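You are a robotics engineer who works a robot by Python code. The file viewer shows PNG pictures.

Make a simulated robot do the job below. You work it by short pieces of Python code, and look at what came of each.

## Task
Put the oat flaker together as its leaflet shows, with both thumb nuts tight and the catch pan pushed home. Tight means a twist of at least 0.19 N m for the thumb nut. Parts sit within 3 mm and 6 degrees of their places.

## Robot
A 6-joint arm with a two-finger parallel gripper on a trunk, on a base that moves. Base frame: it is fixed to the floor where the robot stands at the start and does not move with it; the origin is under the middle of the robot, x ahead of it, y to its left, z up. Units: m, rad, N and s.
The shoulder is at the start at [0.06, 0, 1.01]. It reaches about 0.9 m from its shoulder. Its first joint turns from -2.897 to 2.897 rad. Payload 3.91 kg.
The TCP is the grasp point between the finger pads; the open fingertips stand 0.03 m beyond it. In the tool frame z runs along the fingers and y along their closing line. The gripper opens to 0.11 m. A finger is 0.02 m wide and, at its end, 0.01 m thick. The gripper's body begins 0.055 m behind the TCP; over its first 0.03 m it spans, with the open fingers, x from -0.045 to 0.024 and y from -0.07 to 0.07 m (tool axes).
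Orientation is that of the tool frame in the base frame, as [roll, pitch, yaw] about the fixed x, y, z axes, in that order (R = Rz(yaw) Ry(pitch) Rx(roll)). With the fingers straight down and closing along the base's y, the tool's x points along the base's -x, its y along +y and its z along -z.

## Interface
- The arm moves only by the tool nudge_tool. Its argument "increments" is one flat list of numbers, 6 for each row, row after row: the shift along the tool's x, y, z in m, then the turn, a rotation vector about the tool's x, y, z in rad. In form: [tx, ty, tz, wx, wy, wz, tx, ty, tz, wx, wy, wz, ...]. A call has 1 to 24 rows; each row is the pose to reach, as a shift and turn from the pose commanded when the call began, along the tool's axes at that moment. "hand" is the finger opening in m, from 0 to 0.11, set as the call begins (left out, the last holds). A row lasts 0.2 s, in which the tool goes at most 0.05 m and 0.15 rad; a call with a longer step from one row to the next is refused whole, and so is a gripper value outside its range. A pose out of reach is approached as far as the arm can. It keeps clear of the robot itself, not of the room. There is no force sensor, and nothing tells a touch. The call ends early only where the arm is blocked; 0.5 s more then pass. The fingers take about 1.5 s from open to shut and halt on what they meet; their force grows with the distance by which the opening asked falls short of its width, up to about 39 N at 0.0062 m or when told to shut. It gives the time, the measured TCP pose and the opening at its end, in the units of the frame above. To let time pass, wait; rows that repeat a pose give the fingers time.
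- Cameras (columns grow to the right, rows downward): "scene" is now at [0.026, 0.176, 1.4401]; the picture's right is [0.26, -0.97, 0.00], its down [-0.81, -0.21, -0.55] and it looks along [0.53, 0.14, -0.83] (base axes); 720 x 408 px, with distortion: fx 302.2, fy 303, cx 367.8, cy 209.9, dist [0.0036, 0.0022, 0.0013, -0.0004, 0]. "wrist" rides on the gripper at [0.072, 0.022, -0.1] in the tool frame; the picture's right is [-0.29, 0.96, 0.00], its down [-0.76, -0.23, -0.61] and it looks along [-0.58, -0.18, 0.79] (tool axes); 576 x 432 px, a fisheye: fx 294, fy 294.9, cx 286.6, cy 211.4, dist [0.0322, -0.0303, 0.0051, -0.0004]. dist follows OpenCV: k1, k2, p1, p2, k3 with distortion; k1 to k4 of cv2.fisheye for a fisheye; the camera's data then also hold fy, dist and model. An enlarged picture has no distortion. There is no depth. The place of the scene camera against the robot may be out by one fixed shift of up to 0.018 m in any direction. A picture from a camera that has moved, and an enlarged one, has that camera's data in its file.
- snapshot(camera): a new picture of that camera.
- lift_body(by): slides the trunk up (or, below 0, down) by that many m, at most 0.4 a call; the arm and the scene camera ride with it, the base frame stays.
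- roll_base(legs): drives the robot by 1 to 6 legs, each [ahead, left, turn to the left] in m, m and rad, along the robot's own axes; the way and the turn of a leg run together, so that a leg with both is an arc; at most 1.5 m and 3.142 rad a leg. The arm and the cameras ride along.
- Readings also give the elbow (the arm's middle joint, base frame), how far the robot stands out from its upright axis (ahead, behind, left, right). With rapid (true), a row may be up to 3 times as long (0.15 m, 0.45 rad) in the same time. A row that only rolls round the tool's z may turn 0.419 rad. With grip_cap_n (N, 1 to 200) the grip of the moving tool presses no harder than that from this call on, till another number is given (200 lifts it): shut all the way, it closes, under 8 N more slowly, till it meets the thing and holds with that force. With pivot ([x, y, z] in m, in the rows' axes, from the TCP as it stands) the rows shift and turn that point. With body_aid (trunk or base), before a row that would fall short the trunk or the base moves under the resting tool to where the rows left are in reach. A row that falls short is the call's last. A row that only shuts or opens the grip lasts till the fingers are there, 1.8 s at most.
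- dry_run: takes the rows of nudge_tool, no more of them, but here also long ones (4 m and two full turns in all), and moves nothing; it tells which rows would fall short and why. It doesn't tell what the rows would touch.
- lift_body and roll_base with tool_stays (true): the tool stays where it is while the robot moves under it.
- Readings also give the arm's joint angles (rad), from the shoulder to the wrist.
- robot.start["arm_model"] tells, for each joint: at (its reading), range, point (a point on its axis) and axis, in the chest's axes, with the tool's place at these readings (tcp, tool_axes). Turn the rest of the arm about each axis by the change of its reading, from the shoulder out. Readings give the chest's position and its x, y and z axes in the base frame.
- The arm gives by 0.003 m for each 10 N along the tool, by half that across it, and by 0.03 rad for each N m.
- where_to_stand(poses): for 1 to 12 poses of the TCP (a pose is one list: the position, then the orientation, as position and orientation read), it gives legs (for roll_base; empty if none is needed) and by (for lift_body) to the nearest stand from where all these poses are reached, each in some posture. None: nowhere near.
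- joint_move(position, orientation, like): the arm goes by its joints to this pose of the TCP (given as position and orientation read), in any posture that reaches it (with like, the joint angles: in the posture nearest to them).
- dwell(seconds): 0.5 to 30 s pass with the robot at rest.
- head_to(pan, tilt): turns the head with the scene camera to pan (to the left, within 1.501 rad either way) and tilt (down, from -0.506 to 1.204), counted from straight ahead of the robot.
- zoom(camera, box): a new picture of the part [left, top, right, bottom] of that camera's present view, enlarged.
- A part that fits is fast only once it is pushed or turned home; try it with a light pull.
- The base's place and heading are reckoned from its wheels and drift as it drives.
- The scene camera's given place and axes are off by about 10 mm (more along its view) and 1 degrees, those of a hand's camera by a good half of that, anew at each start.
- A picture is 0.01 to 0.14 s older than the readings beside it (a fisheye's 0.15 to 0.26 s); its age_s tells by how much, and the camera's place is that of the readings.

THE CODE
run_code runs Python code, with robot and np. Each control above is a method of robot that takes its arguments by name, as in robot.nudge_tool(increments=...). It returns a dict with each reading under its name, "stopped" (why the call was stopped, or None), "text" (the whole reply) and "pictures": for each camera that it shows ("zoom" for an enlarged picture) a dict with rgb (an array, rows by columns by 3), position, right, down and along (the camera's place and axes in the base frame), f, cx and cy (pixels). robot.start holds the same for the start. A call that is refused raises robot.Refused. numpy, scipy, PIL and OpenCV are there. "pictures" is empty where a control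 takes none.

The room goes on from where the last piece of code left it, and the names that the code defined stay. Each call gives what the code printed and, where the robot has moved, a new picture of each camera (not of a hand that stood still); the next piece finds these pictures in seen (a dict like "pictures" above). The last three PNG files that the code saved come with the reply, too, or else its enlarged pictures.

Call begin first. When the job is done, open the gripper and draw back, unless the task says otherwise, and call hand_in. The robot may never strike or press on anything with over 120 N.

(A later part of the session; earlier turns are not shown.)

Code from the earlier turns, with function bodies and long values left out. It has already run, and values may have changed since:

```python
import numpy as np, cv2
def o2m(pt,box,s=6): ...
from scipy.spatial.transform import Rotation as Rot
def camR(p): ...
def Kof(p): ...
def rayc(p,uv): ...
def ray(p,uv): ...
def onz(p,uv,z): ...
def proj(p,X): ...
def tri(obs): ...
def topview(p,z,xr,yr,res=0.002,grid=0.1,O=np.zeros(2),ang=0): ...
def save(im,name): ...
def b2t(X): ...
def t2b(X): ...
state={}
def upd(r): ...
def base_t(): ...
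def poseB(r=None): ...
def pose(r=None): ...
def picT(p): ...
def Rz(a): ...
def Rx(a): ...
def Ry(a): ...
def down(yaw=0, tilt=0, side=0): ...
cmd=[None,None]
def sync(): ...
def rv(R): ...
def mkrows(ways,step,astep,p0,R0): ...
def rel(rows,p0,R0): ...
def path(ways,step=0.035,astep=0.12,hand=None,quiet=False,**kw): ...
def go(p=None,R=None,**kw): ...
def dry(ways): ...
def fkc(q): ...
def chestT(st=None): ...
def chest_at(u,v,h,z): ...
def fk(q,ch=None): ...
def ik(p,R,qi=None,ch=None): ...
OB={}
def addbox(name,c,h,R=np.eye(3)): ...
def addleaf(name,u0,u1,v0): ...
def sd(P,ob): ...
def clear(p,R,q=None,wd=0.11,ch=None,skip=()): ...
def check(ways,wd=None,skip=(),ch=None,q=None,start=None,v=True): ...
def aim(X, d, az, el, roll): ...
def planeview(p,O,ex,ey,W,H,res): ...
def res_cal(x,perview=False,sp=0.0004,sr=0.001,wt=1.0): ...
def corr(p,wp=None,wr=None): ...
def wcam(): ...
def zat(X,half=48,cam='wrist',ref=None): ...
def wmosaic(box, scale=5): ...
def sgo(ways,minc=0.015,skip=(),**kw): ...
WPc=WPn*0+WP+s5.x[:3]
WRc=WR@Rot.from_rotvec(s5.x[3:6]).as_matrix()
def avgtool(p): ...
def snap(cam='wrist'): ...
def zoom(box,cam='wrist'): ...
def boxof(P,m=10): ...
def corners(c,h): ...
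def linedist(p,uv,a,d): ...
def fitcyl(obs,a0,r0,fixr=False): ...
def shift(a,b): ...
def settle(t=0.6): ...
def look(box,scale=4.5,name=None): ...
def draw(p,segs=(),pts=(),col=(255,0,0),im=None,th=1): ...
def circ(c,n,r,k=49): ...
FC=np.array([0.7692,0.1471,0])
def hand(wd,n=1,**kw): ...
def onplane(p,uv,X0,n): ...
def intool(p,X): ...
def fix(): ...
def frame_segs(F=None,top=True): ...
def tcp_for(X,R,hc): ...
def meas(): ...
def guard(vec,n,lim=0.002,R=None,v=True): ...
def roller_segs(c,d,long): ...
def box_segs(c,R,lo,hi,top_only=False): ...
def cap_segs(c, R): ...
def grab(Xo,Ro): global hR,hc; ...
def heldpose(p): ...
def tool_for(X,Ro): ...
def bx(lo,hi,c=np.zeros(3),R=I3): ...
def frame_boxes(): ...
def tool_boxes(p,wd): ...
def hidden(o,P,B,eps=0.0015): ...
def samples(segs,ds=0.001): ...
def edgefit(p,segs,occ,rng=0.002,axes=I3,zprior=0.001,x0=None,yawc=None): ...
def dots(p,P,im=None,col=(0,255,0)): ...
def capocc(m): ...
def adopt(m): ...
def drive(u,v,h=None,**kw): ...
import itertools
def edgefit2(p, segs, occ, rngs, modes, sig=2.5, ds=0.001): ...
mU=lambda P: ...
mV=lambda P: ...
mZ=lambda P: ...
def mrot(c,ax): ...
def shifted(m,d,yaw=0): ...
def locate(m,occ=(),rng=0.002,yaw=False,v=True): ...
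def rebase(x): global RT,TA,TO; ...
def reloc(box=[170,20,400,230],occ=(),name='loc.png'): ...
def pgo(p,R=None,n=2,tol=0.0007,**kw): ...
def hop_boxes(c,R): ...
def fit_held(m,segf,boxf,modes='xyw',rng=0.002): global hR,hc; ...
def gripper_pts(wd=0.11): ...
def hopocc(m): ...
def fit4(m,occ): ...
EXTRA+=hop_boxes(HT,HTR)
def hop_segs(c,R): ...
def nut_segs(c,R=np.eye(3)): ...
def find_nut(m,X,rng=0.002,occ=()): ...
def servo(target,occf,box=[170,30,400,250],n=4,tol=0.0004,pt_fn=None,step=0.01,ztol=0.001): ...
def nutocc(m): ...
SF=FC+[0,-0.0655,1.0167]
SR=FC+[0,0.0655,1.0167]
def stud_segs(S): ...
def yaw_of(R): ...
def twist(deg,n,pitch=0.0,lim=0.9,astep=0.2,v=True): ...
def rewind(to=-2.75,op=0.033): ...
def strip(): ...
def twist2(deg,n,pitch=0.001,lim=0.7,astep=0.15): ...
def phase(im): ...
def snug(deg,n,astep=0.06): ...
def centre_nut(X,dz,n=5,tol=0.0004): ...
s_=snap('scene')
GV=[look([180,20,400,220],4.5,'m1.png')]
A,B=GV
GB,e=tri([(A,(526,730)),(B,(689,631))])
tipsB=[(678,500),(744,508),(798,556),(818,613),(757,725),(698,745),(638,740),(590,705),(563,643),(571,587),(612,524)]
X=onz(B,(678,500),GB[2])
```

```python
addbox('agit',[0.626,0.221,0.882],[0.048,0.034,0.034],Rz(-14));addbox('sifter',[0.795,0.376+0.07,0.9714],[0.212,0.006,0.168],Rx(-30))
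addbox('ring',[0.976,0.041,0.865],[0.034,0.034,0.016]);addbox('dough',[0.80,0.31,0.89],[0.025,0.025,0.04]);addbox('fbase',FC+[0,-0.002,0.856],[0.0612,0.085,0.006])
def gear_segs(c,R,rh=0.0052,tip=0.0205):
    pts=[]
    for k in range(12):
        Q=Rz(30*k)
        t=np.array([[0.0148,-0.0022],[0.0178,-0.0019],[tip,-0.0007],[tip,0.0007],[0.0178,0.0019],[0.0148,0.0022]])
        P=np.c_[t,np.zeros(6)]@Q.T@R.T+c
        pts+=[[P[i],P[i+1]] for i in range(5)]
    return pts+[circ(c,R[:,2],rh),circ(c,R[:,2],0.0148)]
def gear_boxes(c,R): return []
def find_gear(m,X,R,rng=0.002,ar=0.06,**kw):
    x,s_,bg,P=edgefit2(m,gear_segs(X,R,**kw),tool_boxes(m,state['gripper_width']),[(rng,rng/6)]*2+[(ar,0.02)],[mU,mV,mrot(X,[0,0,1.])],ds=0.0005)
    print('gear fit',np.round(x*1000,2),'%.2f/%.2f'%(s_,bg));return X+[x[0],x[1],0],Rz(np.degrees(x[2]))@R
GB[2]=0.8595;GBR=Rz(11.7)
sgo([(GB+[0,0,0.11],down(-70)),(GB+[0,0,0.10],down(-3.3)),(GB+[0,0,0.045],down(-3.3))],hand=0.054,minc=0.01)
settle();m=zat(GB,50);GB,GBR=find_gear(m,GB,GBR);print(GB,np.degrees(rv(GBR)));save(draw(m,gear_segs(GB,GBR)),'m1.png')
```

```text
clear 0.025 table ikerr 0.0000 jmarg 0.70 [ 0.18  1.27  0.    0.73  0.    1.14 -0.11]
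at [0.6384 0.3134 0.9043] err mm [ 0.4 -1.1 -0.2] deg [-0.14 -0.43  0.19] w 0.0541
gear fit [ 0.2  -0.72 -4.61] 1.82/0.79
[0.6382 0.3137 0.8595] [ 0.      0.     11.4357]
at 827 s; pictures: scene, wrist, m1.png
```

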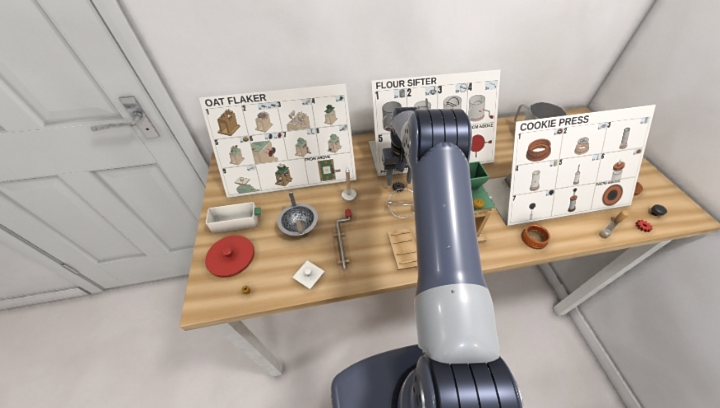

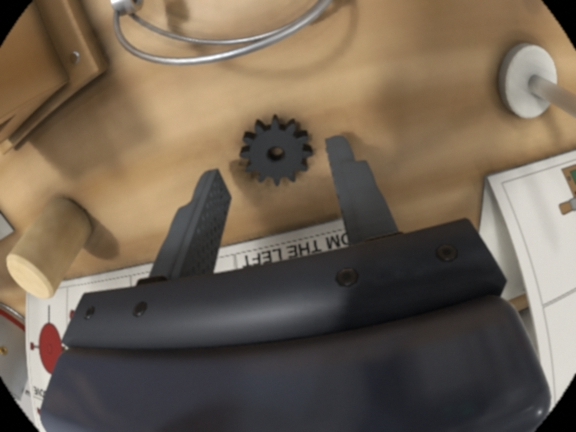

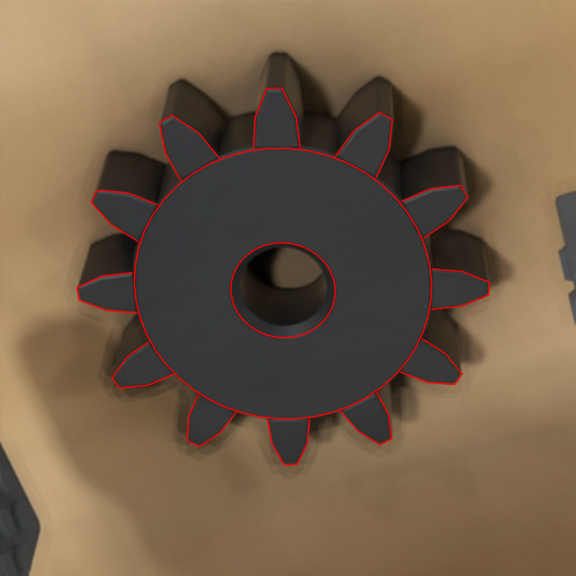

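```python
X=onz(m,(276,88),GB[2]);print([(z_,np.round(proj(m,[X[0],X[1],z_]))) for z_ in (0.848,0.85,0.852)])
adopt(m);go(GB+[0,0,0.0238],down(-3.5),step=0.008)
pt,Rt=meas();print(pt-GB)
hand(0.0,grip_cap_n=200);grab(GB,GBR)
go(cmd[0]+[0,0,0.05],step=0.015)
settle();m=zoom([215,115,335,235]);fit_held(m,gear_segs,gear_boxes,'xyw');save(draw(m,gear_segs(*heldpose(m))),'m1.png')
HELDP=np.array([[0,0,0.028,0.006],[0.015,0,0.028,0.006],[-0.015,0,0.028,0.006]])
GP=np.array([0.885,0.015,0.8595])
sgo([([0.63,0.30,1.0],down(0)),([0.62,0.1,1.06],down(0)),([0.66,-0.02,1.06],down(0)),([0.885,-0.01,1.06],down(0)),(GP+[0,0,0.06],down(0))],minc=0.01)
```

```text
[(0.848, array([281.,  46.])), (0.85, array([280.,  53.])), (0.852, array([279.,  60.]))]
at [0.638  0.3148 0.8844] err mm [-0.2  1.   1.1] deg [-0.28  0.11 -0.18] w 0.0541
[-0.0005  0.0004  0.0241]
width 0.0386
held at [ 0.0004 -0.0008  0.0249] [  0.0256   0.2563 -15.0512]
at [0.6374 0.3153 0.9348] err mm [-0.1  1.3  0.4] deg [-0.02  0.03 -0.01] w 0.0386
held fit xyw [ 0.18  0.52 -0.44] score 1.86/0.80 hc [ 0.0006 -0.0002  0.0249]
clear 0.010 plate ikerr 0.0000 jmarg 0.68 [ 0.84  0.9   0.    1.48  0.    0.76 -0.83]
at [0.8857 0.0167 0.919 ] err mm [ 0.7  1.7 -0.5] deg [-0.11  0.09  0.04] w 0.0386
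at 837 s; pictures: scene, wrist, m1.png
```

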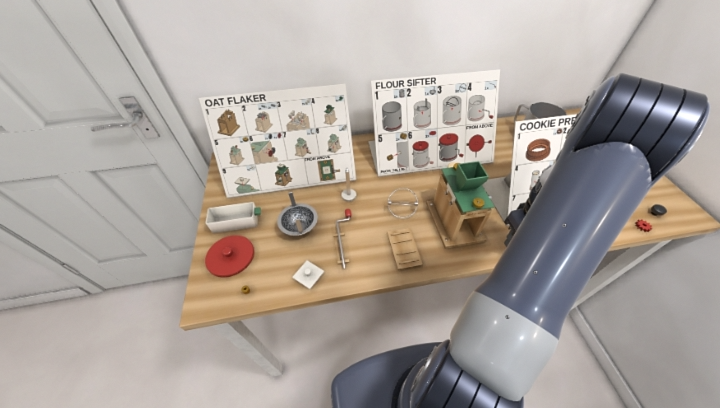

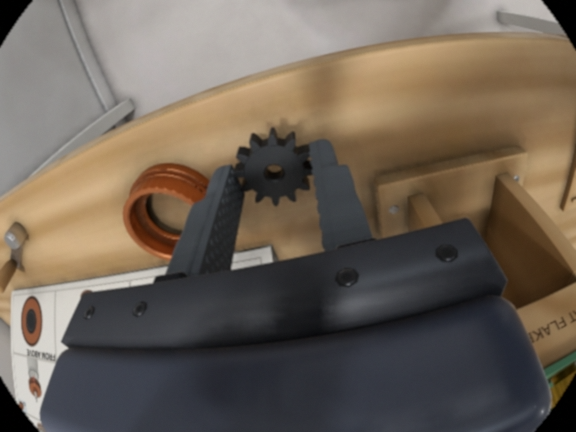

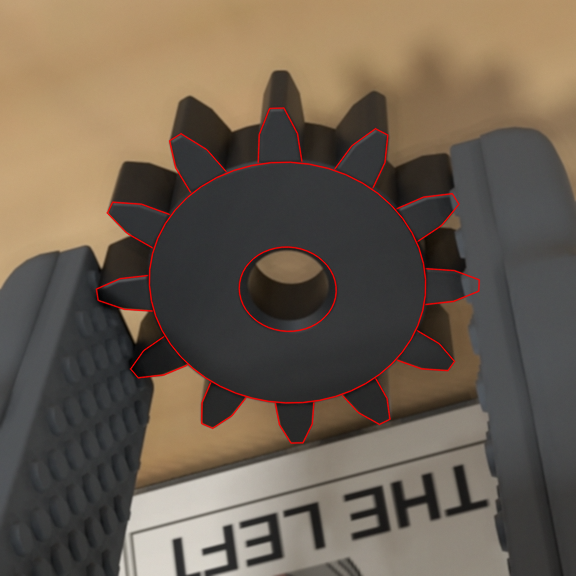

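```python
go(GP+[0,0,0.030],step=0.01)
guard([0,0,-0.008],5,lim=0.0015)
hand(0.054);HELDP=np.zeros((0,4))
guard([0,0,-0.007],7,lim=0.0016)
ZT=meas()[0][2]-0.03;print('table by fingertips',ZT)
go(GP+[0,0,0.045],step=0.01)
settle();m=zat(GP,50);GB,GBR=find_gear(m,GP,Rz(15));print(GB,np.degrees(rv(GBR)));save(draw(m,gear_segs(GB,GBR)),'m1.png')
w=snap();print('edge',[onz(w,uv,0.85) for uv in [(200,92),(330,45)]]);save(w['rgb'],'m2.png')
```

```text
at [0.8871 0.0156 0.8889] err mm [ 2.1  0.6 -0.6] deg [-0.23  0.09  0.04] w 0.0386
1 [0.8859 0.0158 0.8869] err [ 0.9  0.8 -1. ] [-0.21  0.07  0.08] 0.0386
2 [0.8855 0.0161 0.8861] err [ 0.5  1.1 -0.2] [-0.05  0.12  0.06] 0.0386
3 [0.8859 0.0167 0.8837] err [ 0.9  1.7 -1. ] [-0.07  0.12  0.04] 0.0386
4 [0.8857 0.0169 0.8846] err [0.7 1.9 1.5] [-0.1   0.06  0.07] 0.0386
5 [0.8859 0.0162 0.8841] err [0.9 1.2 2.6] [0.19 0.1  0.05] 0.0386
contact
width 0.0538
1 [0.8863 0.0157 0.8802] err [ 1.3  0.7 -0.3] [-0.31  0.14  0.07] 0.0538
2 [0.8852 0.0165 0.8801] err [0.2 1.5 0.6] [-0.39  0.1  -0.03] 0.0535
3 [0.886  0.0162 0.8803] err [1.  1.2 1.8] [-0.18  0.02  0.01] 0.0537
contact
table by fingertips 0.8503204120966149
at [0.8875 0.0175 0.9038] err mm [ 2.5  2.5 -0.7] deg [-0.4   0.21  0.21] w 0.0538
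gear fit [1.54 0.95 3.9 ] 1.59/0.78
[0.8865 0.0159 0.8595] [ 0.      0.     15.2233]
edge [array([ 0.9162, -0.0278,  0.85  ]), array([ 0.8439, -0.0316,  0.85  ])]
at 849 s; pictures: scene, wrist, m1.png, m2.png
```

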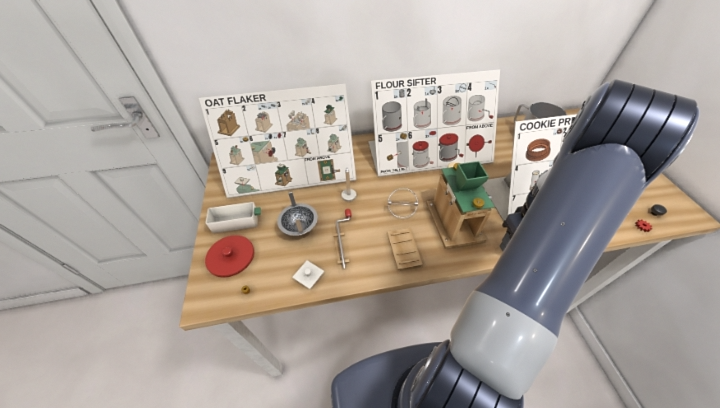

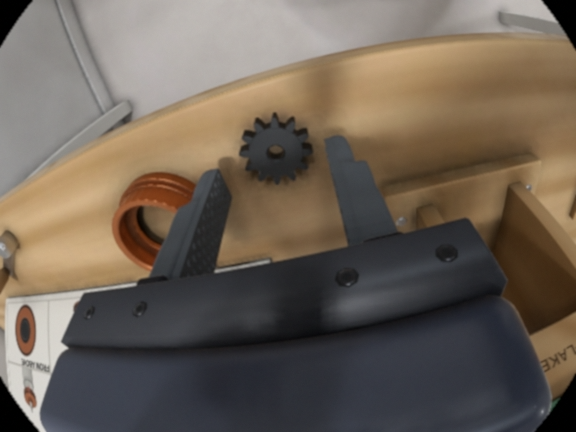

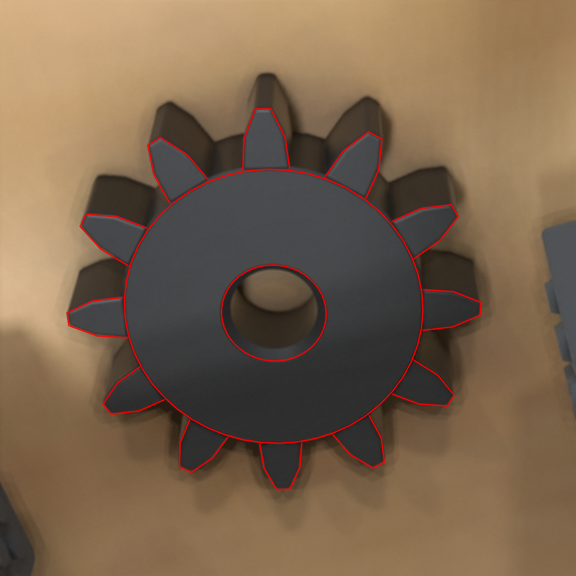

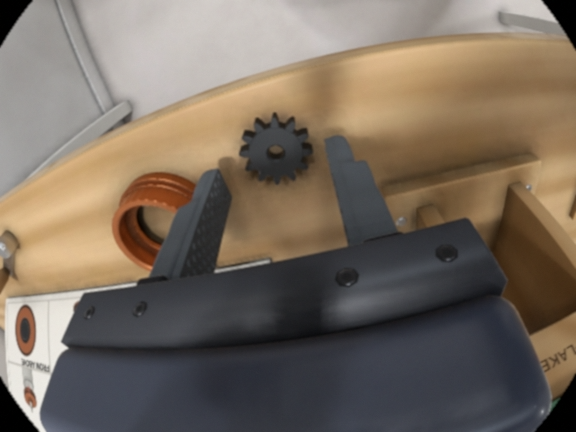

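```python
sgo([(GP+[0,-0.02,0.2],down(0)),([0.6,0.0,1.15],down(0)),([0.42,-0.02,1.17],down(90,0,0))])
def env_segs(pt,Rt):
    S=box_segs(pt,Rt,[-0.045,-0.07,-0.085],[0.024,0.07,-0.055])
    wd=state['gripper_width']
    for s_ in(-1,1): S+=box_segs(pt,Rt,[-0.01,min(s_*wd/2,s_*(wd/2+0.01)),-0.055],[0.01,max(s_*wd/2,s_*(wd/2+0.01)),0.03])
    return S+[circ(pt+Rt@WPc,Rt@WRc[:,2],0.005)]
def handview(name):
    settle();pt,Rt=pose();z=zat(pt-0.08*Rt[:,2],130,'scene');z['rgb']=cv2.resize(z['rgb'],None,fx=2,fy=2,interpolation=cv2.INTER_CUBIC);z['f']*=2;z['cx']=z['cx']*2+0.5;z['cy']=z['cy']*2+0.5
    save(draw(z,env_segs(pt,Rt)),name);return z
upd(robot.head_to(pan=0.2,tilt=0.75))
sgo(([0.36,-0.02,1.2],Rx(-30)@down(-90)))
E1=handview('m1.png')
sgo([([0.36,-0.02,1.2],Rx(-20)@down(0))])
E2=handview('m2.png')
```

```text
clear 0.013 plate ikerr 0.0000 jmarg 0.74 [-0.36  0.08  0.    1.8  -0.    1.26 -1.2 ]
Traceback (most recent call last):
  File "code108", line 1, in <module>
    sgo([(GP+[0,-0.02,0.2],down(0)),([0.6,0.0,1.15],down(0)),([0.42,-0.02,1.17],down(90,0,0))])
    ~~~^^^^^^^^^^^^^^^^^^^^^^^^^^^^^^^^^^^^^^^^^^^^^^^^^^^^^^^^^^^^^^^^^^^^^^^^^^^^^^^^^^^^^^^^
  File "code23", line 35, in sgo
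    if c<minc or e>0.001: raise RuntimeError('unsafe')
                          ^^^^^^^^^^^^^^^^^^^^^^^^^^^^
RuntimeError: unsafe
at 849 s; pictures: none, as the robot has not moved
```

```python
sgo([(GP+[0.01,-0.03,0.1],down(0)),(GP+[0.01,-0.04,0.28],down(0)),([0.6,0.0,1.17],down(0)),([0.4,-0.02,1.2],down(-60))])
def env_segs(pt,Rt):
    S=box_segs(pt,Rt,[-0.045,-0.07,-0.085],[0.024,0.07,-0.055])
    wd=state['gripper_width']
    for s_ in(-1,1): S+=box_segs(pt,Rt,[-0.01,min(s_*wd/2,s_*(wd/2+0.01)),-0.055],[0.01,max(s_*wd/2,s_*(wd/2+0.01)),0.03])
    return S+[circ(pt+Rt@WPc,Rt@WRc[:,2],0.005)]
def handview(name):
    settle();pt,Rt=pose();z=zat(pt-0.08*Rt[:,2],150,'scene');z['rgb']=cv2.resize(z['rgb'],None,fx=2,fy=2,interpolation=cv2.INTER_CUBIC);z['f']*=2;z['cx']=z['cx']*2+0.5;z['cy']=z['cy']*2+0.5
    save(draw(z,env_segs(pt,Rt)),name);return z
upd(robot.head_to(pan=0.3,tilt=0.75))
sgo(([0.22,-0.05,1.18],Rx(-35)@down(-90)))
E1=handview('m1.png')
sgo([([0.22,-0.05,1.18],Rx(-30)@down(0))])
E2=handview('m2.png')
```

```text
clear 0.021 ring ikerr 0.0000 jmarg 0.65 [-0.42  0.07  0.    1.71 -0.    1.36  1.48]
at [ 0.4023 -0.0185  1.1993] err mm [ 2.3  1.5 -0.7] deg [-0.19  0.03 -0.19] w 0.0538
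clear 0.284 table ikerr 0.0000 jmarg 0.22 [-0.68  0.57  0.    1.25  0.39  1.79  2.26]
at [ 0.2219 -0.0486  1.1805] err mm [1.9 1.4 0.5] deg [-0.27 -0.06  0.25] w 0.0538
clear 0.284 table ikerr 0.0000 jmarg 0.21 [-0.7   0.53  0.    1.28  0.34  1.73  0.7 ]
at [ 0.2226 -0.049   1.18  ] err mm [2.6 1.  0. ] deg [ 0.03 -0.03  0.17] w 0.0538
at 863 s; pictures: scene, wrist, m1.png, m2.png
```

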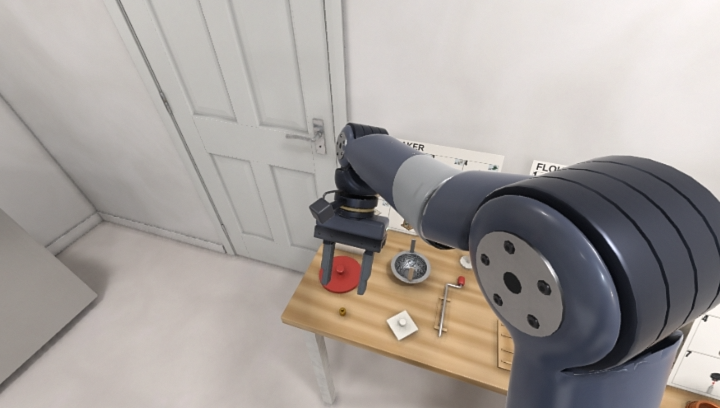

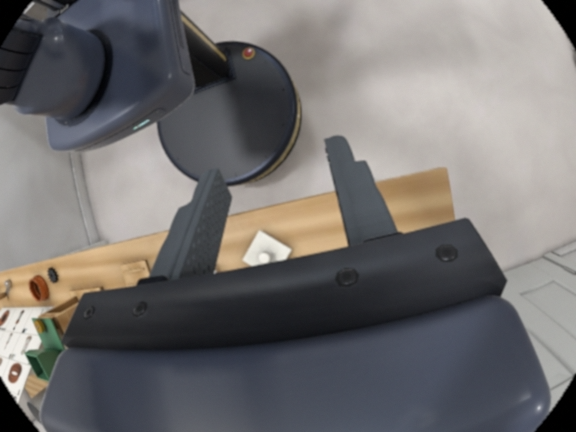

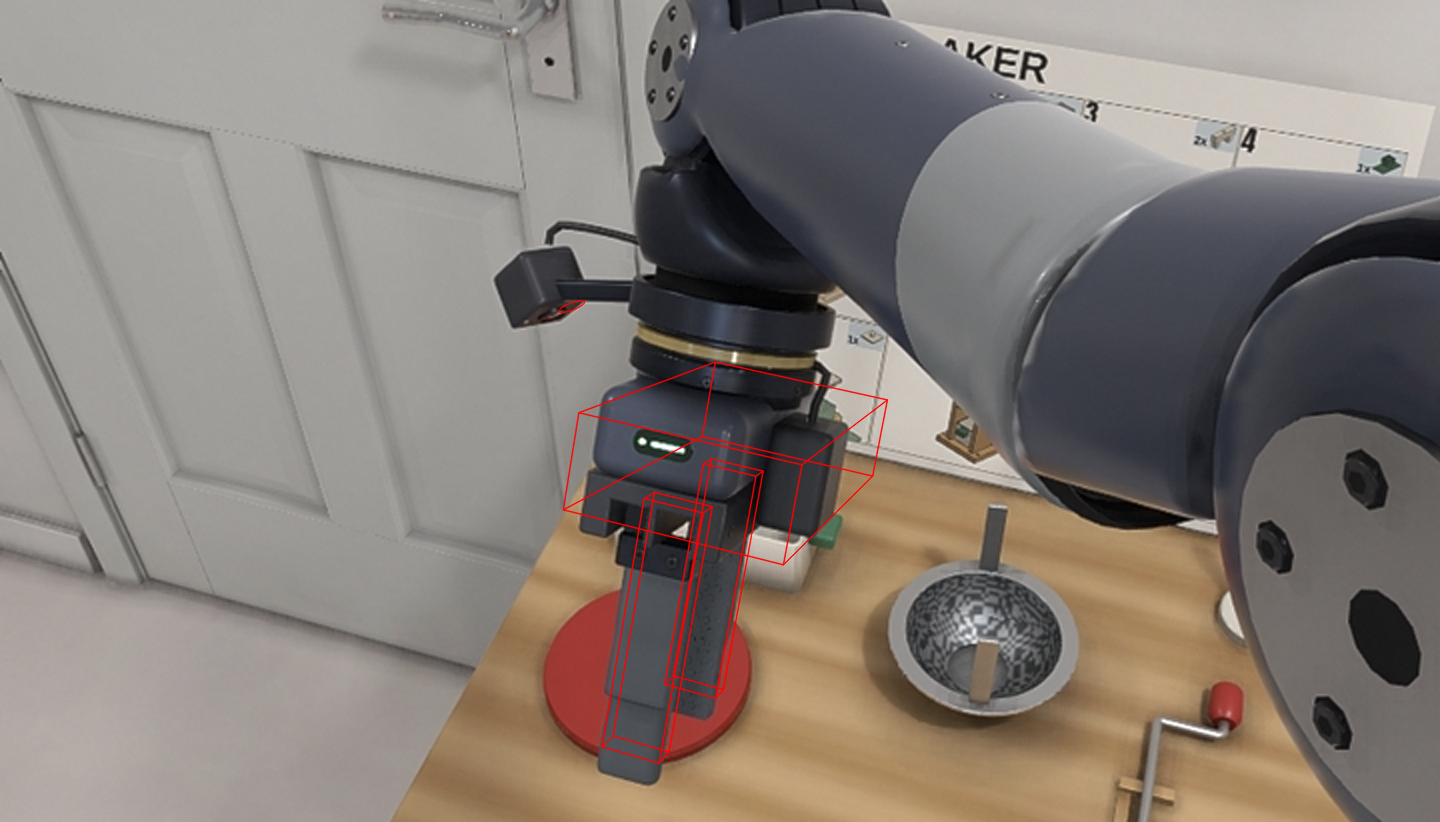

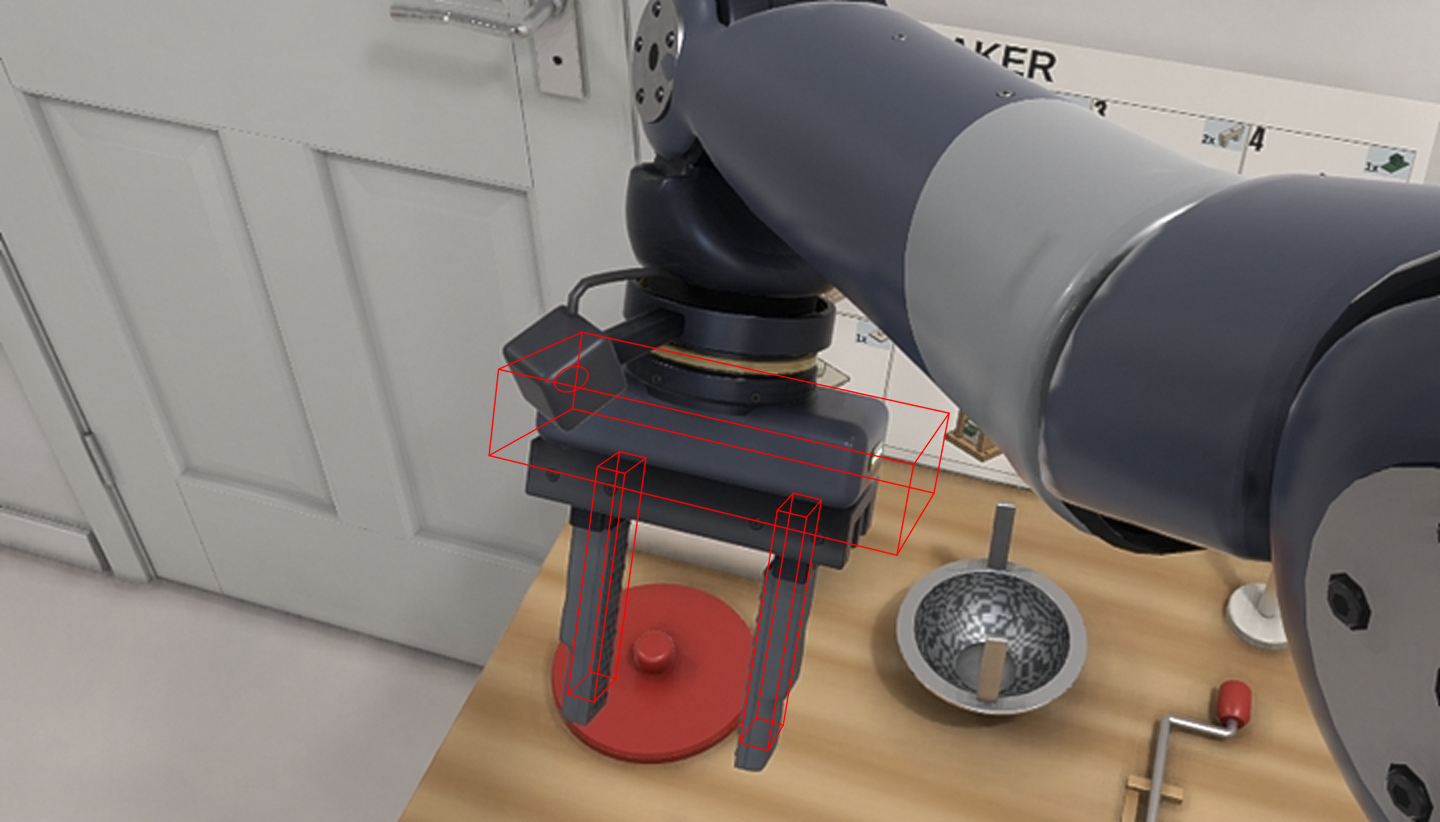

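```python
def _gp(wd=0.11):
    P=[]
    for s in(-1,1):
        for z_ in np.linspace(-0.055,0.03,12):
            for x in(-0.01,0.01):
                for y in(0,0.0105 if z_>0.002 else 0.015): P.append([x,s*(wd/2+y),z_,0])
    for z_ in(-0.052,-0.07,-0.085,-0.1):
        for x in np.linspace(-0.024,0.024,3):
            for y in np.linspace(-0.062,0.062,9): P.append([x,y,z_,0])
        if z_<-0.055:
            for y in(-0.025,0,0.025): P.append([-0.046,y,z_,0])
    for y in(-0.025,0,0.025): P.append([-0.046,y,-0.056,0])
    P.append([*(WPc-0.012*WRc[:,2]),0.022]);P.append([0.05,0.018,-0.112,0.012]);P.append([0.065,0.024,-0.135,0.01])
    for z_ in(-0.11,-0.125,-0.14):
        for a in np.linspace(0,2*np.pi,13)[:-1]: P.append([0.044*np.cos(a),0.044*np.sin(a),z_,0])
    for z_ in(-0.16,-0.18,-0.205): P.append([0,0,z_,0.05])
    return np.array(P)
def slant(Xtop,head,alpha,c=0.004,h0=0.0008,thick=0.0095):
    R=Rz(head)@down(180,alpha);fw=Rz(head)@[0,1,0]
    corner=np.array(Xtop)+fw*c+[0,0,h0-thick]
    return corner-R@[-0.01,0,0.03],R
AL=65
pk=slant(GB,0.2,AL);print(pk)
hc=(GB-pk[0])@pk[1];hR=pk[1].T@GBR
def gear_target(v,phi,out=0): return FC+[0.054+out,v,0.9648],Rx(-phi)@Ry(90)@Rz(15)
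pin=tool_for(*gear_target(0.018,8));print(pin)
for nm,ps in(('pick',pk),('mount',pin)):
    G=_gp(0.05);P=G[:,:3]@ps[1].T+ps[0]
    print(nm,{k:round((sd(P,o)-G[:,3]).min(),4) for k,o in OB.items() if (sd(P,o)-G[:,3]).min()<0.05})
    for q5,q6,q7 in itertools.product((-1.5,1.5),(-1.2,1.2),(-2,0,2)):
        q,e=ik(*ps,[0.9,0.8,0,1.5,q5,q6,q7])
        if e<1e-4: print('   ',np.round(q,2))
```

```text
(array([ 0.8866, -0.003 ,  0.8725]), array([[-0.0015,  1.    , -0.0032],
       [ 0.4226,  0.0035,  0.9063],
       [ 0.9063,  0.    , -0.4226]]))
(array([0.8362, 0.1463, 0.9674]), array([[ 0.9063,  0.    , -0.4226],
       [ 0.4185, -0.1396,  0.8974],
       [-0.059 , -0.9902, -0.1265]]))
pick {'table': np.float64(0.0008), 'ring': np.float64(0.0167), 'fbase': np.float64(0.0385)}
    [ 1.25  1.22  0.    1.7  -1.35 -1.08 -2.9 ]
    [ 1.25  1.22  0.    1.7  -1.35 -1.08 -2.9 ]
    [ 1.25  1.22  0.    1.7  -1.35 -1.08 -2.9 ]
    [ 1.25  1.22  0.    1.7  -1.35 -1.08 -2.9 ]
    [1.25 1.22 0.   1.7  1.79 1.08 0.24]
    [1.25 1.22 0.   1.7  1.79 1.08 0.24]
    [1.25 1.22 0.   1.7  1.79 1.08 0.24]
    [1.25 1.22 0.   1.7  1.79 1.08 0.24]
mount {'cookie': np.float64(0.0388), 'cookieb': np.float64(0.0419), 'frame': np.float64(0.0028), 'studs': np.float64(0.0418), 'plate': np.float64(0.0037), 'hopper': np.float64(0.0171), 'nutF': np.float64(0.0356), 'nutR': np.float64(0.0407), 'ring': np.float64(0.0458)}
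    [ 0.97  1.21  0.    1.39 -1.49 -1.38 -0.97]
    [ 0.97  1.21  0.    1.39 -1.49 -1.38 -0.97]
    [ 0.97  1.21  0.    1.39 -1.49 -1.38 -0.97]
    [ 0.97  1.21  0.    1.39 -1.49 -1.38 -0.97]
    [ 0.97  1.21  0.    1.39 -1.49 -1.38 -0.97]
    [ 0.97  1.21  0.    1.39 -1.49 -1.38 -0.97]
    [0.97 1.21 0.   1.4  1.65 1.38 2.17]
    [0.97 1.21 0.   1.4  1.65 1.38 2.17]
    [0.97 1.21 0.   1.4  1.65 1.38 2.17]
    [0.97 1.21 0.   1.4  1.65 1.38 2.17]
at 863 s; pictures: none, as the robot has not moved
```

```python
upd(robot.head_to(pan=-0.5,tilt=0.95))
ways=[([0.4,-0.02,1.2],down(-30)),([0.7,-0.04,1.18],down(-90)),([0.88,-0.04,1.12],down(-179)),([0.886,-0.03,1.03],down(180,35)),(pk[0]+[0,-0.01,0.08],pk[1]),(pk[0]+[0,0,0.03],pk[1])]
c,e,q=check(ways)
if c>0.015 and e<1e-3:
    path(ways,hand=0.052)
    pgo(pk[0]+[0,0,0.02],pk[1],n=1);print(state['joint angles'])
    m=zat(GB,50);GB2,GBR2=find_gear(m,GB,GBR);save(draw(m,gear_segs(GB2,GBR2)),'m1.png')
```

```text
clear 0.018 ring ikerr 0.0000 jmarg 0.34 [1.25 1.13 0.   1.75 1.76 1.07 0.29]
at [ 0.8877 -0.0025  0.8988] err mm [ 1.1  0.5 -3.7] deg [-0.37  0.11  0.22] w 0.0519
pgo err mm [-0.9 -1.6  0.4] deg [-0.42  0.08  0.17] iters 1
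[1.255, 1.154, 0.0, 1.742, 1.768, 1.066, 0.269]
gear fit [-0.65 -1.89 -1.38] 1.73/0.72
at 877 s; pictures: scene, wrist, m1.png
```

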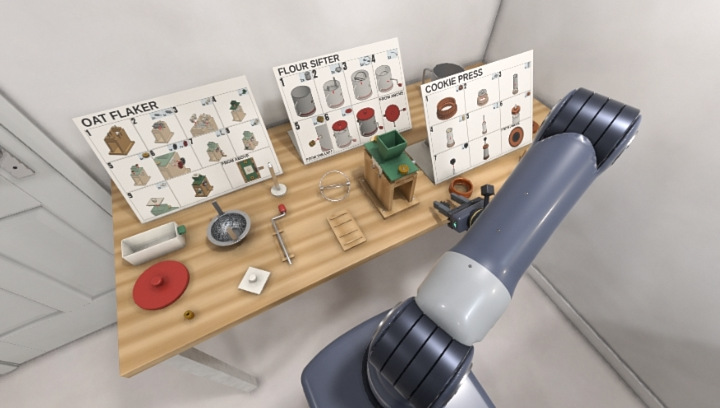

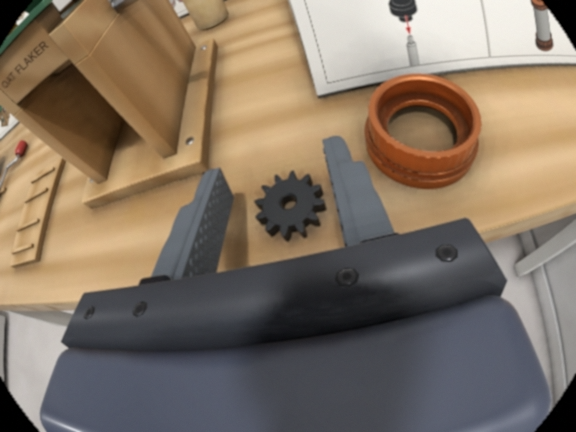

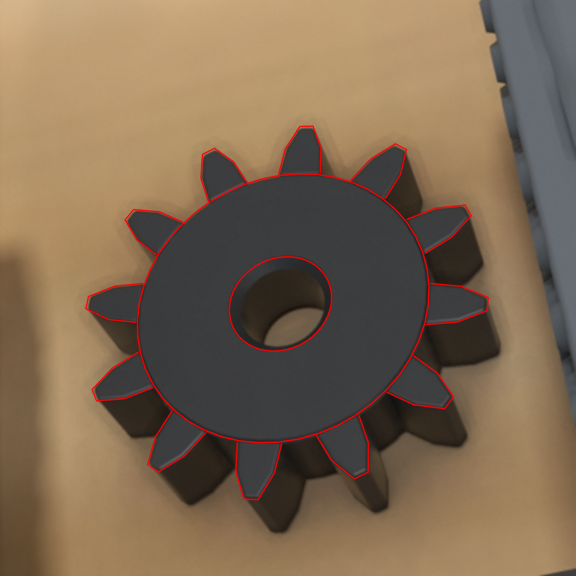

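```python
adopt(m)
pk=slant(GB+[-0.0005,-0.001,0],0.2,AL)
go(pk[0]+[0,0,0.004],step=0.008)
guard([0,0,-0.008],8,lim=0.0018)
pt,Rt=meas();print('lowest corner',(pt+Rt@[-0.01,0,0.03])[2])
GZ=[215,150,335,270]
m=zoom(GZ)
x,s_,bg,P=edgefit2(m,gear_segs(GB,GBR),tool_boxes(m,state['gripper_width']),[(0.003,0.0005)]*2+[(0.003,0.0005)],[mU,mV,mZ],ds=0.0005);print(x*1000,s_,bg)
save(draw(m,gear_segs(GB+x,GBR)),'m1.png')
```

```text
at [ 0.8857 -0.0039  0.8777] err mm [-0.4  0.1  1.2] deg [0.04 0.03 0.05] w 0.0519
1 [ 0.8867 -0.0032  0.8772] err [0.6 0.8 1.6] [ 0.07 -0.    0.03] 0.0519
2 [ 0.8868 -0.003   0.8767] err [0.7 1.  2.2] [ 0.05 -0.01  0.01] 0.0519
contact
lowest corner 0.8548247678574243
[-0.5919 -0.6529 -1.0144] 1.9960476196515973 0.7744690609543572
at 880 s; pictures: scene, wrist, m1.png
```

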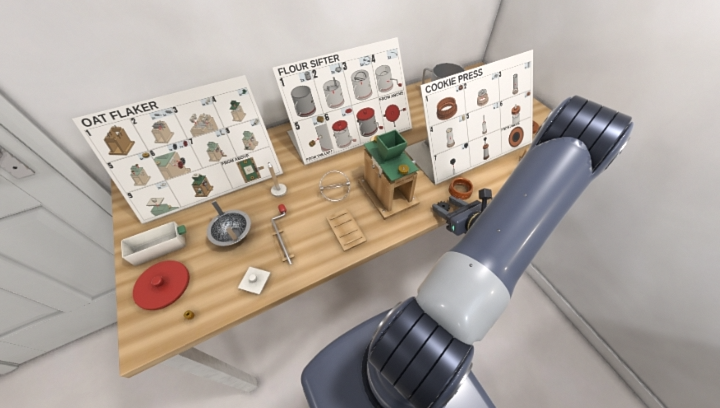

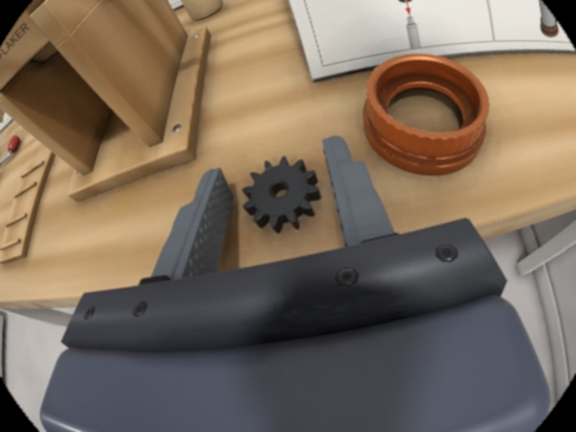

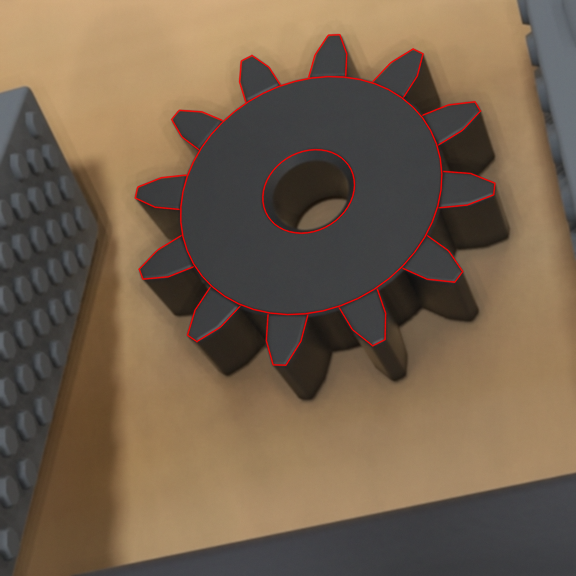

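```python
guard([0,0,-0.007],7,lim=0.0036)
pt,Rt=meas();print('lowest corner',(pt+Rt@[-0.01,0,0.03])[2],np.degrees(rv(Rt@pk[1].T)))
```

```text
1 [ 0.8861 -0.0029  0.8756] err [0.  1.2 2.1] [0.08 0.02 0.02] 0.0519
2 [ 0.8872 -0.0031  0.8741] err [1.1 1.  1.5] [ 0.09  0.01 -0.01] 0.0519
3 [ 0.8863 -0.0031  0.8732] err [0.2 0.9 1.7] [0.06 0.02 0.01] 0.0519
4 [ 0.8859 -0.003   0.8725] err [-0.2  1.   2. ] [ 0.13  0.03 -0.01] 0.0519
5 [ 0.8867 -0.0028  0.8715] err [0.6 1.2 2. ] [ 0.26 -0.04 -0.05] 0.0518
6 [ 0.8867 -0.0029  0.8714] err [0.6 1.2 2.9] [ 0.26 -0.04 -0.05] 0.0518
7 [ 0.8878 -0.0035  0.8715] err [1.7 0.6 3.9] [ 0.39 -0.11 -0.03] 0.0514
contact
lowest corner 0.8497074435931056 [-0.0195 -0.0378  0.1332]
at 888 s; pictures: scene, wrist
```

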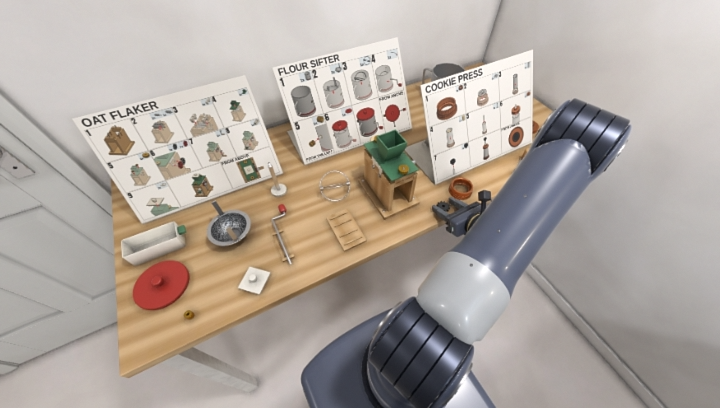

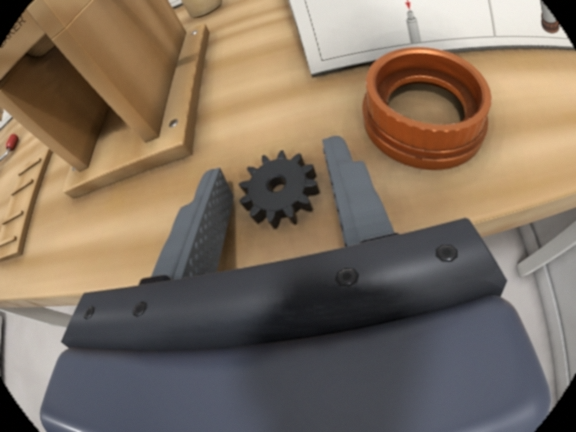

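```python
go(cmd[0]+[0,0,0.0028]);pt,Rt=meas();print('lowest corner',(pt+Rt@[-0.01,0,0.03])[2])
GZ=[215,120,340,245]
hand(0.0,grip_cap_n=200);grab(GB+[-0.0005,-0.001,-0.0005],GBR);hc[1]=0
go(cmd[0]+[0,0,0.03],step=0.01)
settle();m=zoom(GZ);fit_held(m,gear_segs,gear_boxes,'xz');fit_held(m,gear_segs,gear_boxes,'xyzuvw',rng=0.0008)
def gear_draw(m,c,R,im=None,col=(255,0,0),**kw): return draw(m,gear_segs(c,R,**kw)+gear_segs(c-0.0095*R[:,2],R,**kw)[2:60:5],im=im,col=col)
save(gear_draw(m,*heldpose(m)),'m1.png');print(hc,hR,np.degrees(rv(hR@(pk[1].T@Rz(15.2)).T)))
```

```text
at [ 0.8848 -0.0032  0.8723] err mm [-1.3  0.8  2. ] deg [ 0.22  0.01 -0.06] w 0.0516
lowest corner 0.8508607174068782
width 0.0387
held at [-0.0048  0.0003  0.0222] [14.5095 25.2148 -3.4765]
at [ 0.8847 -0.0024  0.9021] err mm [-1.2  0.7 -0.8] deg [0.01 0.06 0.07] w 0.0387
held fit xz [ 1.45 -0.57] score 1.96/0.76 hc [-0.0034  0.      0.0217]
held fit xyzuvw [-0.39 -0.18  0.6  -0.42  4.96 -3.3 ] score 2.03/0.76 hc [-0.0038 -0.0002  0.0223]
[-0.0038 -0.0002  0.0223] [[ 0.1169  0.4171  0.9013]
 [ 0.9665 -0.2564 -0.0067]
 [ 0.2283  0.8719 -0.4331]] [-0.2927  0.6685 -0.2861]
at 892 s; pictures: scene, wrist, m1.png
```

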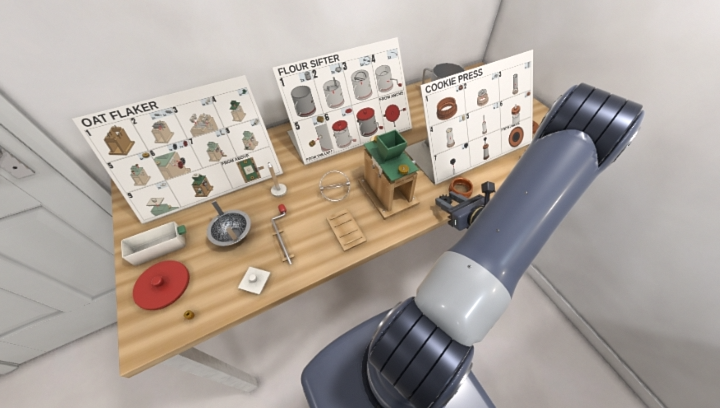

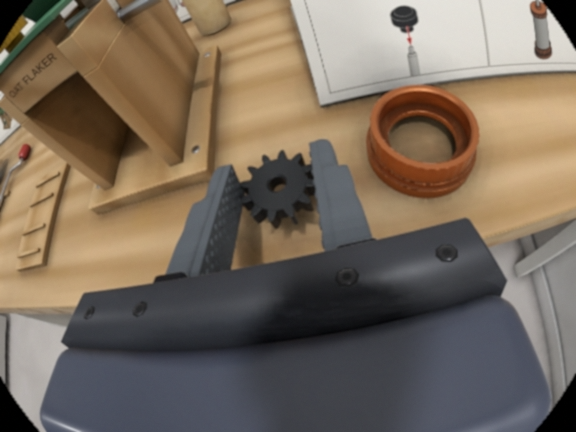

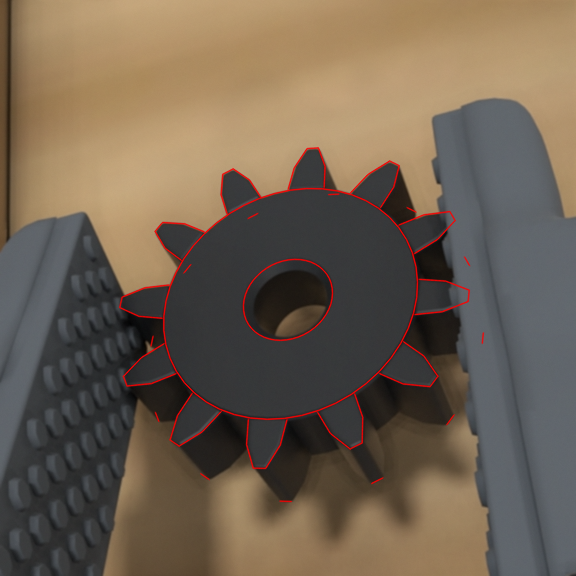

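```python
hR0=pk[1].T@Rz(15.2);hR=Rot.from_rotvec(0.6*rv(hR@hR0.T)).as_matrix()@hR0;hc=np.array([-0.0037,-0.0001,0.0221])
HELDP=np.array([[*(hc+hR@[0.0205*np.cos(a),0.0205*np.sin(a),z_]),0.0] for a in np.linspace(0,2*np.pi,13)[:-1] for z_ in(0,-0.0095)])
addbox('shaftL',FC+[0.058,-0.018,0.9648],[0.016,0.005,0.005]);addbox('shaftS',FC+[0.048,0.018,0.9648],[0.006,0.005,0.005])
addbox('frame',FC+[0,0,0.925],[0.042,0.0745,0.075]);addbox('cookieb',[1.13,0.2,0.853],[0.215,0.095,0.003])
PHI=8
def gt(v,out,phi=None): return tool_for(*gear_target(v,PHI if phi is None else phi,out))
a=gt(0.018,0.045)
ways=[(pk[0]+[0,-0.02,0.09],pk[1]),(a[0]+[0,-0.13,0.01],a[1]),a,gt(0.018,0.035)]
c,e,q=check(ways)
if c>0.004 and e<1e-3:
    path(ways,step=0.02);pgo(*gt(0.018,0.035),n=1)
    m=look([100,60,380,270],4.5)
    def shaft_segs(du=0): return [circ(FC+[0.0535+du,0.018,0.9648],[1,0,0],0.003),circ(FC+[0.0738+du,-0.018,0.9648],[1,0,0],0.0038),circ(FC+[0.0443+du,0.018,0.9648],[1,0,0],0.005)]
    save(gear_draw(m,*heldpose(m),im=draw(m,frame_segs()+shaft_segs(),col=(0,255,0))),'m1.png')
```

```text
clear 0.012 shaftL ikerr 0.0000 jmarg 0.48 [1.01 1.25 0.   1.28 1.6  1.4  2.25]
at [0.8705 0.148  0.9673] err mm [-0.5  1.1  0.1] deg [ 0.17 -0.09 -0.25] w 0.0387
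pgo err mm [-0.3 -1.4 -0.2] deg [ 0.15 -0.13 -0.16] iters 1
at 901 s; pictures: scene, wrist, m1.png
```

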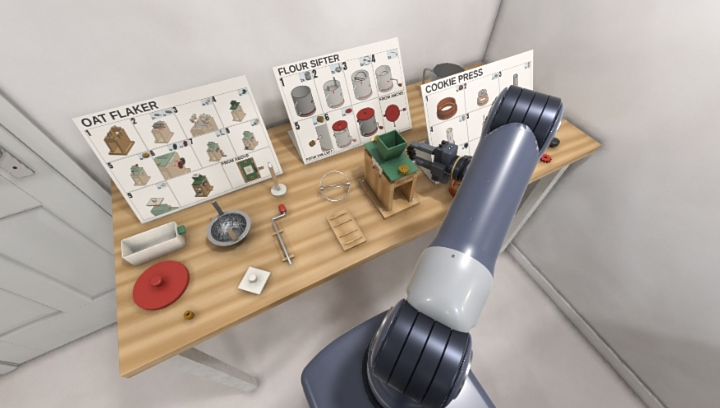

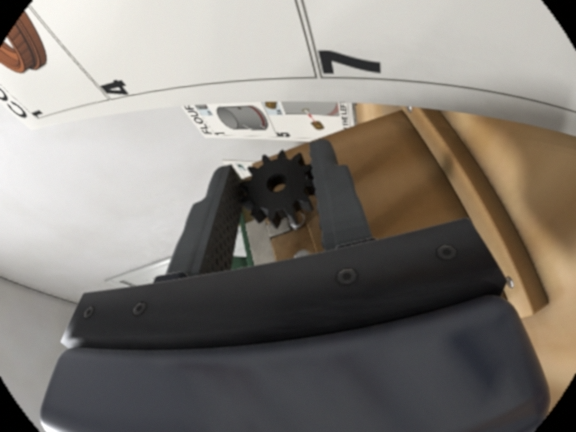

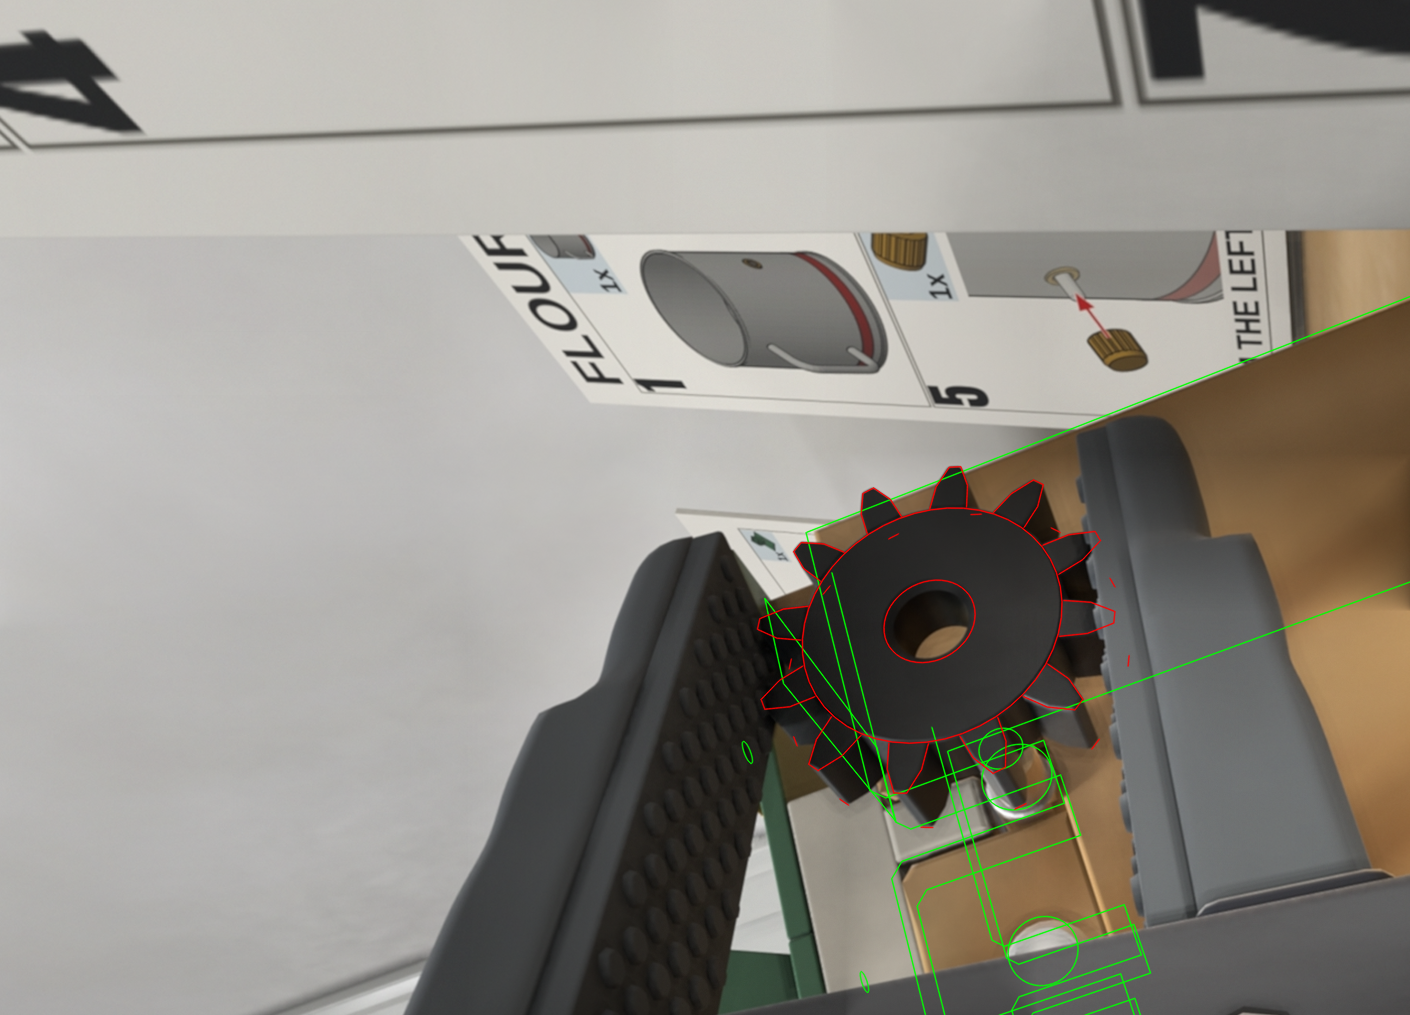

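```python
go(cmd[0]+[0,0.012,0]);settle()
z1=zat(FC+[0.046,0.012,0.9648],36)
z1b=dict(z1);z1b['rgb']=cv2.resize(z1['rgb'],None,fx=2,fy=2,interpolation=cv2.INTER_CUBIC);z1b['f']*=2;z1b['cx']=z1['cx']*2+0.5;z1b['cy']=z1['cy']*2+0.5
def side_segs():
    S=[s_ for s_ in frame_segs() if len(s_)==2 and np.allclose(s_[:,0],FC[0]+0.042)]
    return S
save(draw(z1b,side_segs()+shaft_segs(),col=(0,255,0)),'m1.png');save(z1b['rgb'],'m2.png')
```

```text
at [0.8703 0.1588 0.9679] err mm [-0.4  1.3  1. ] deg [-0.03  0.02  0.03] w 0.0387
at 902 s; pictures: scene, wrist, m1.png, m2.png
```

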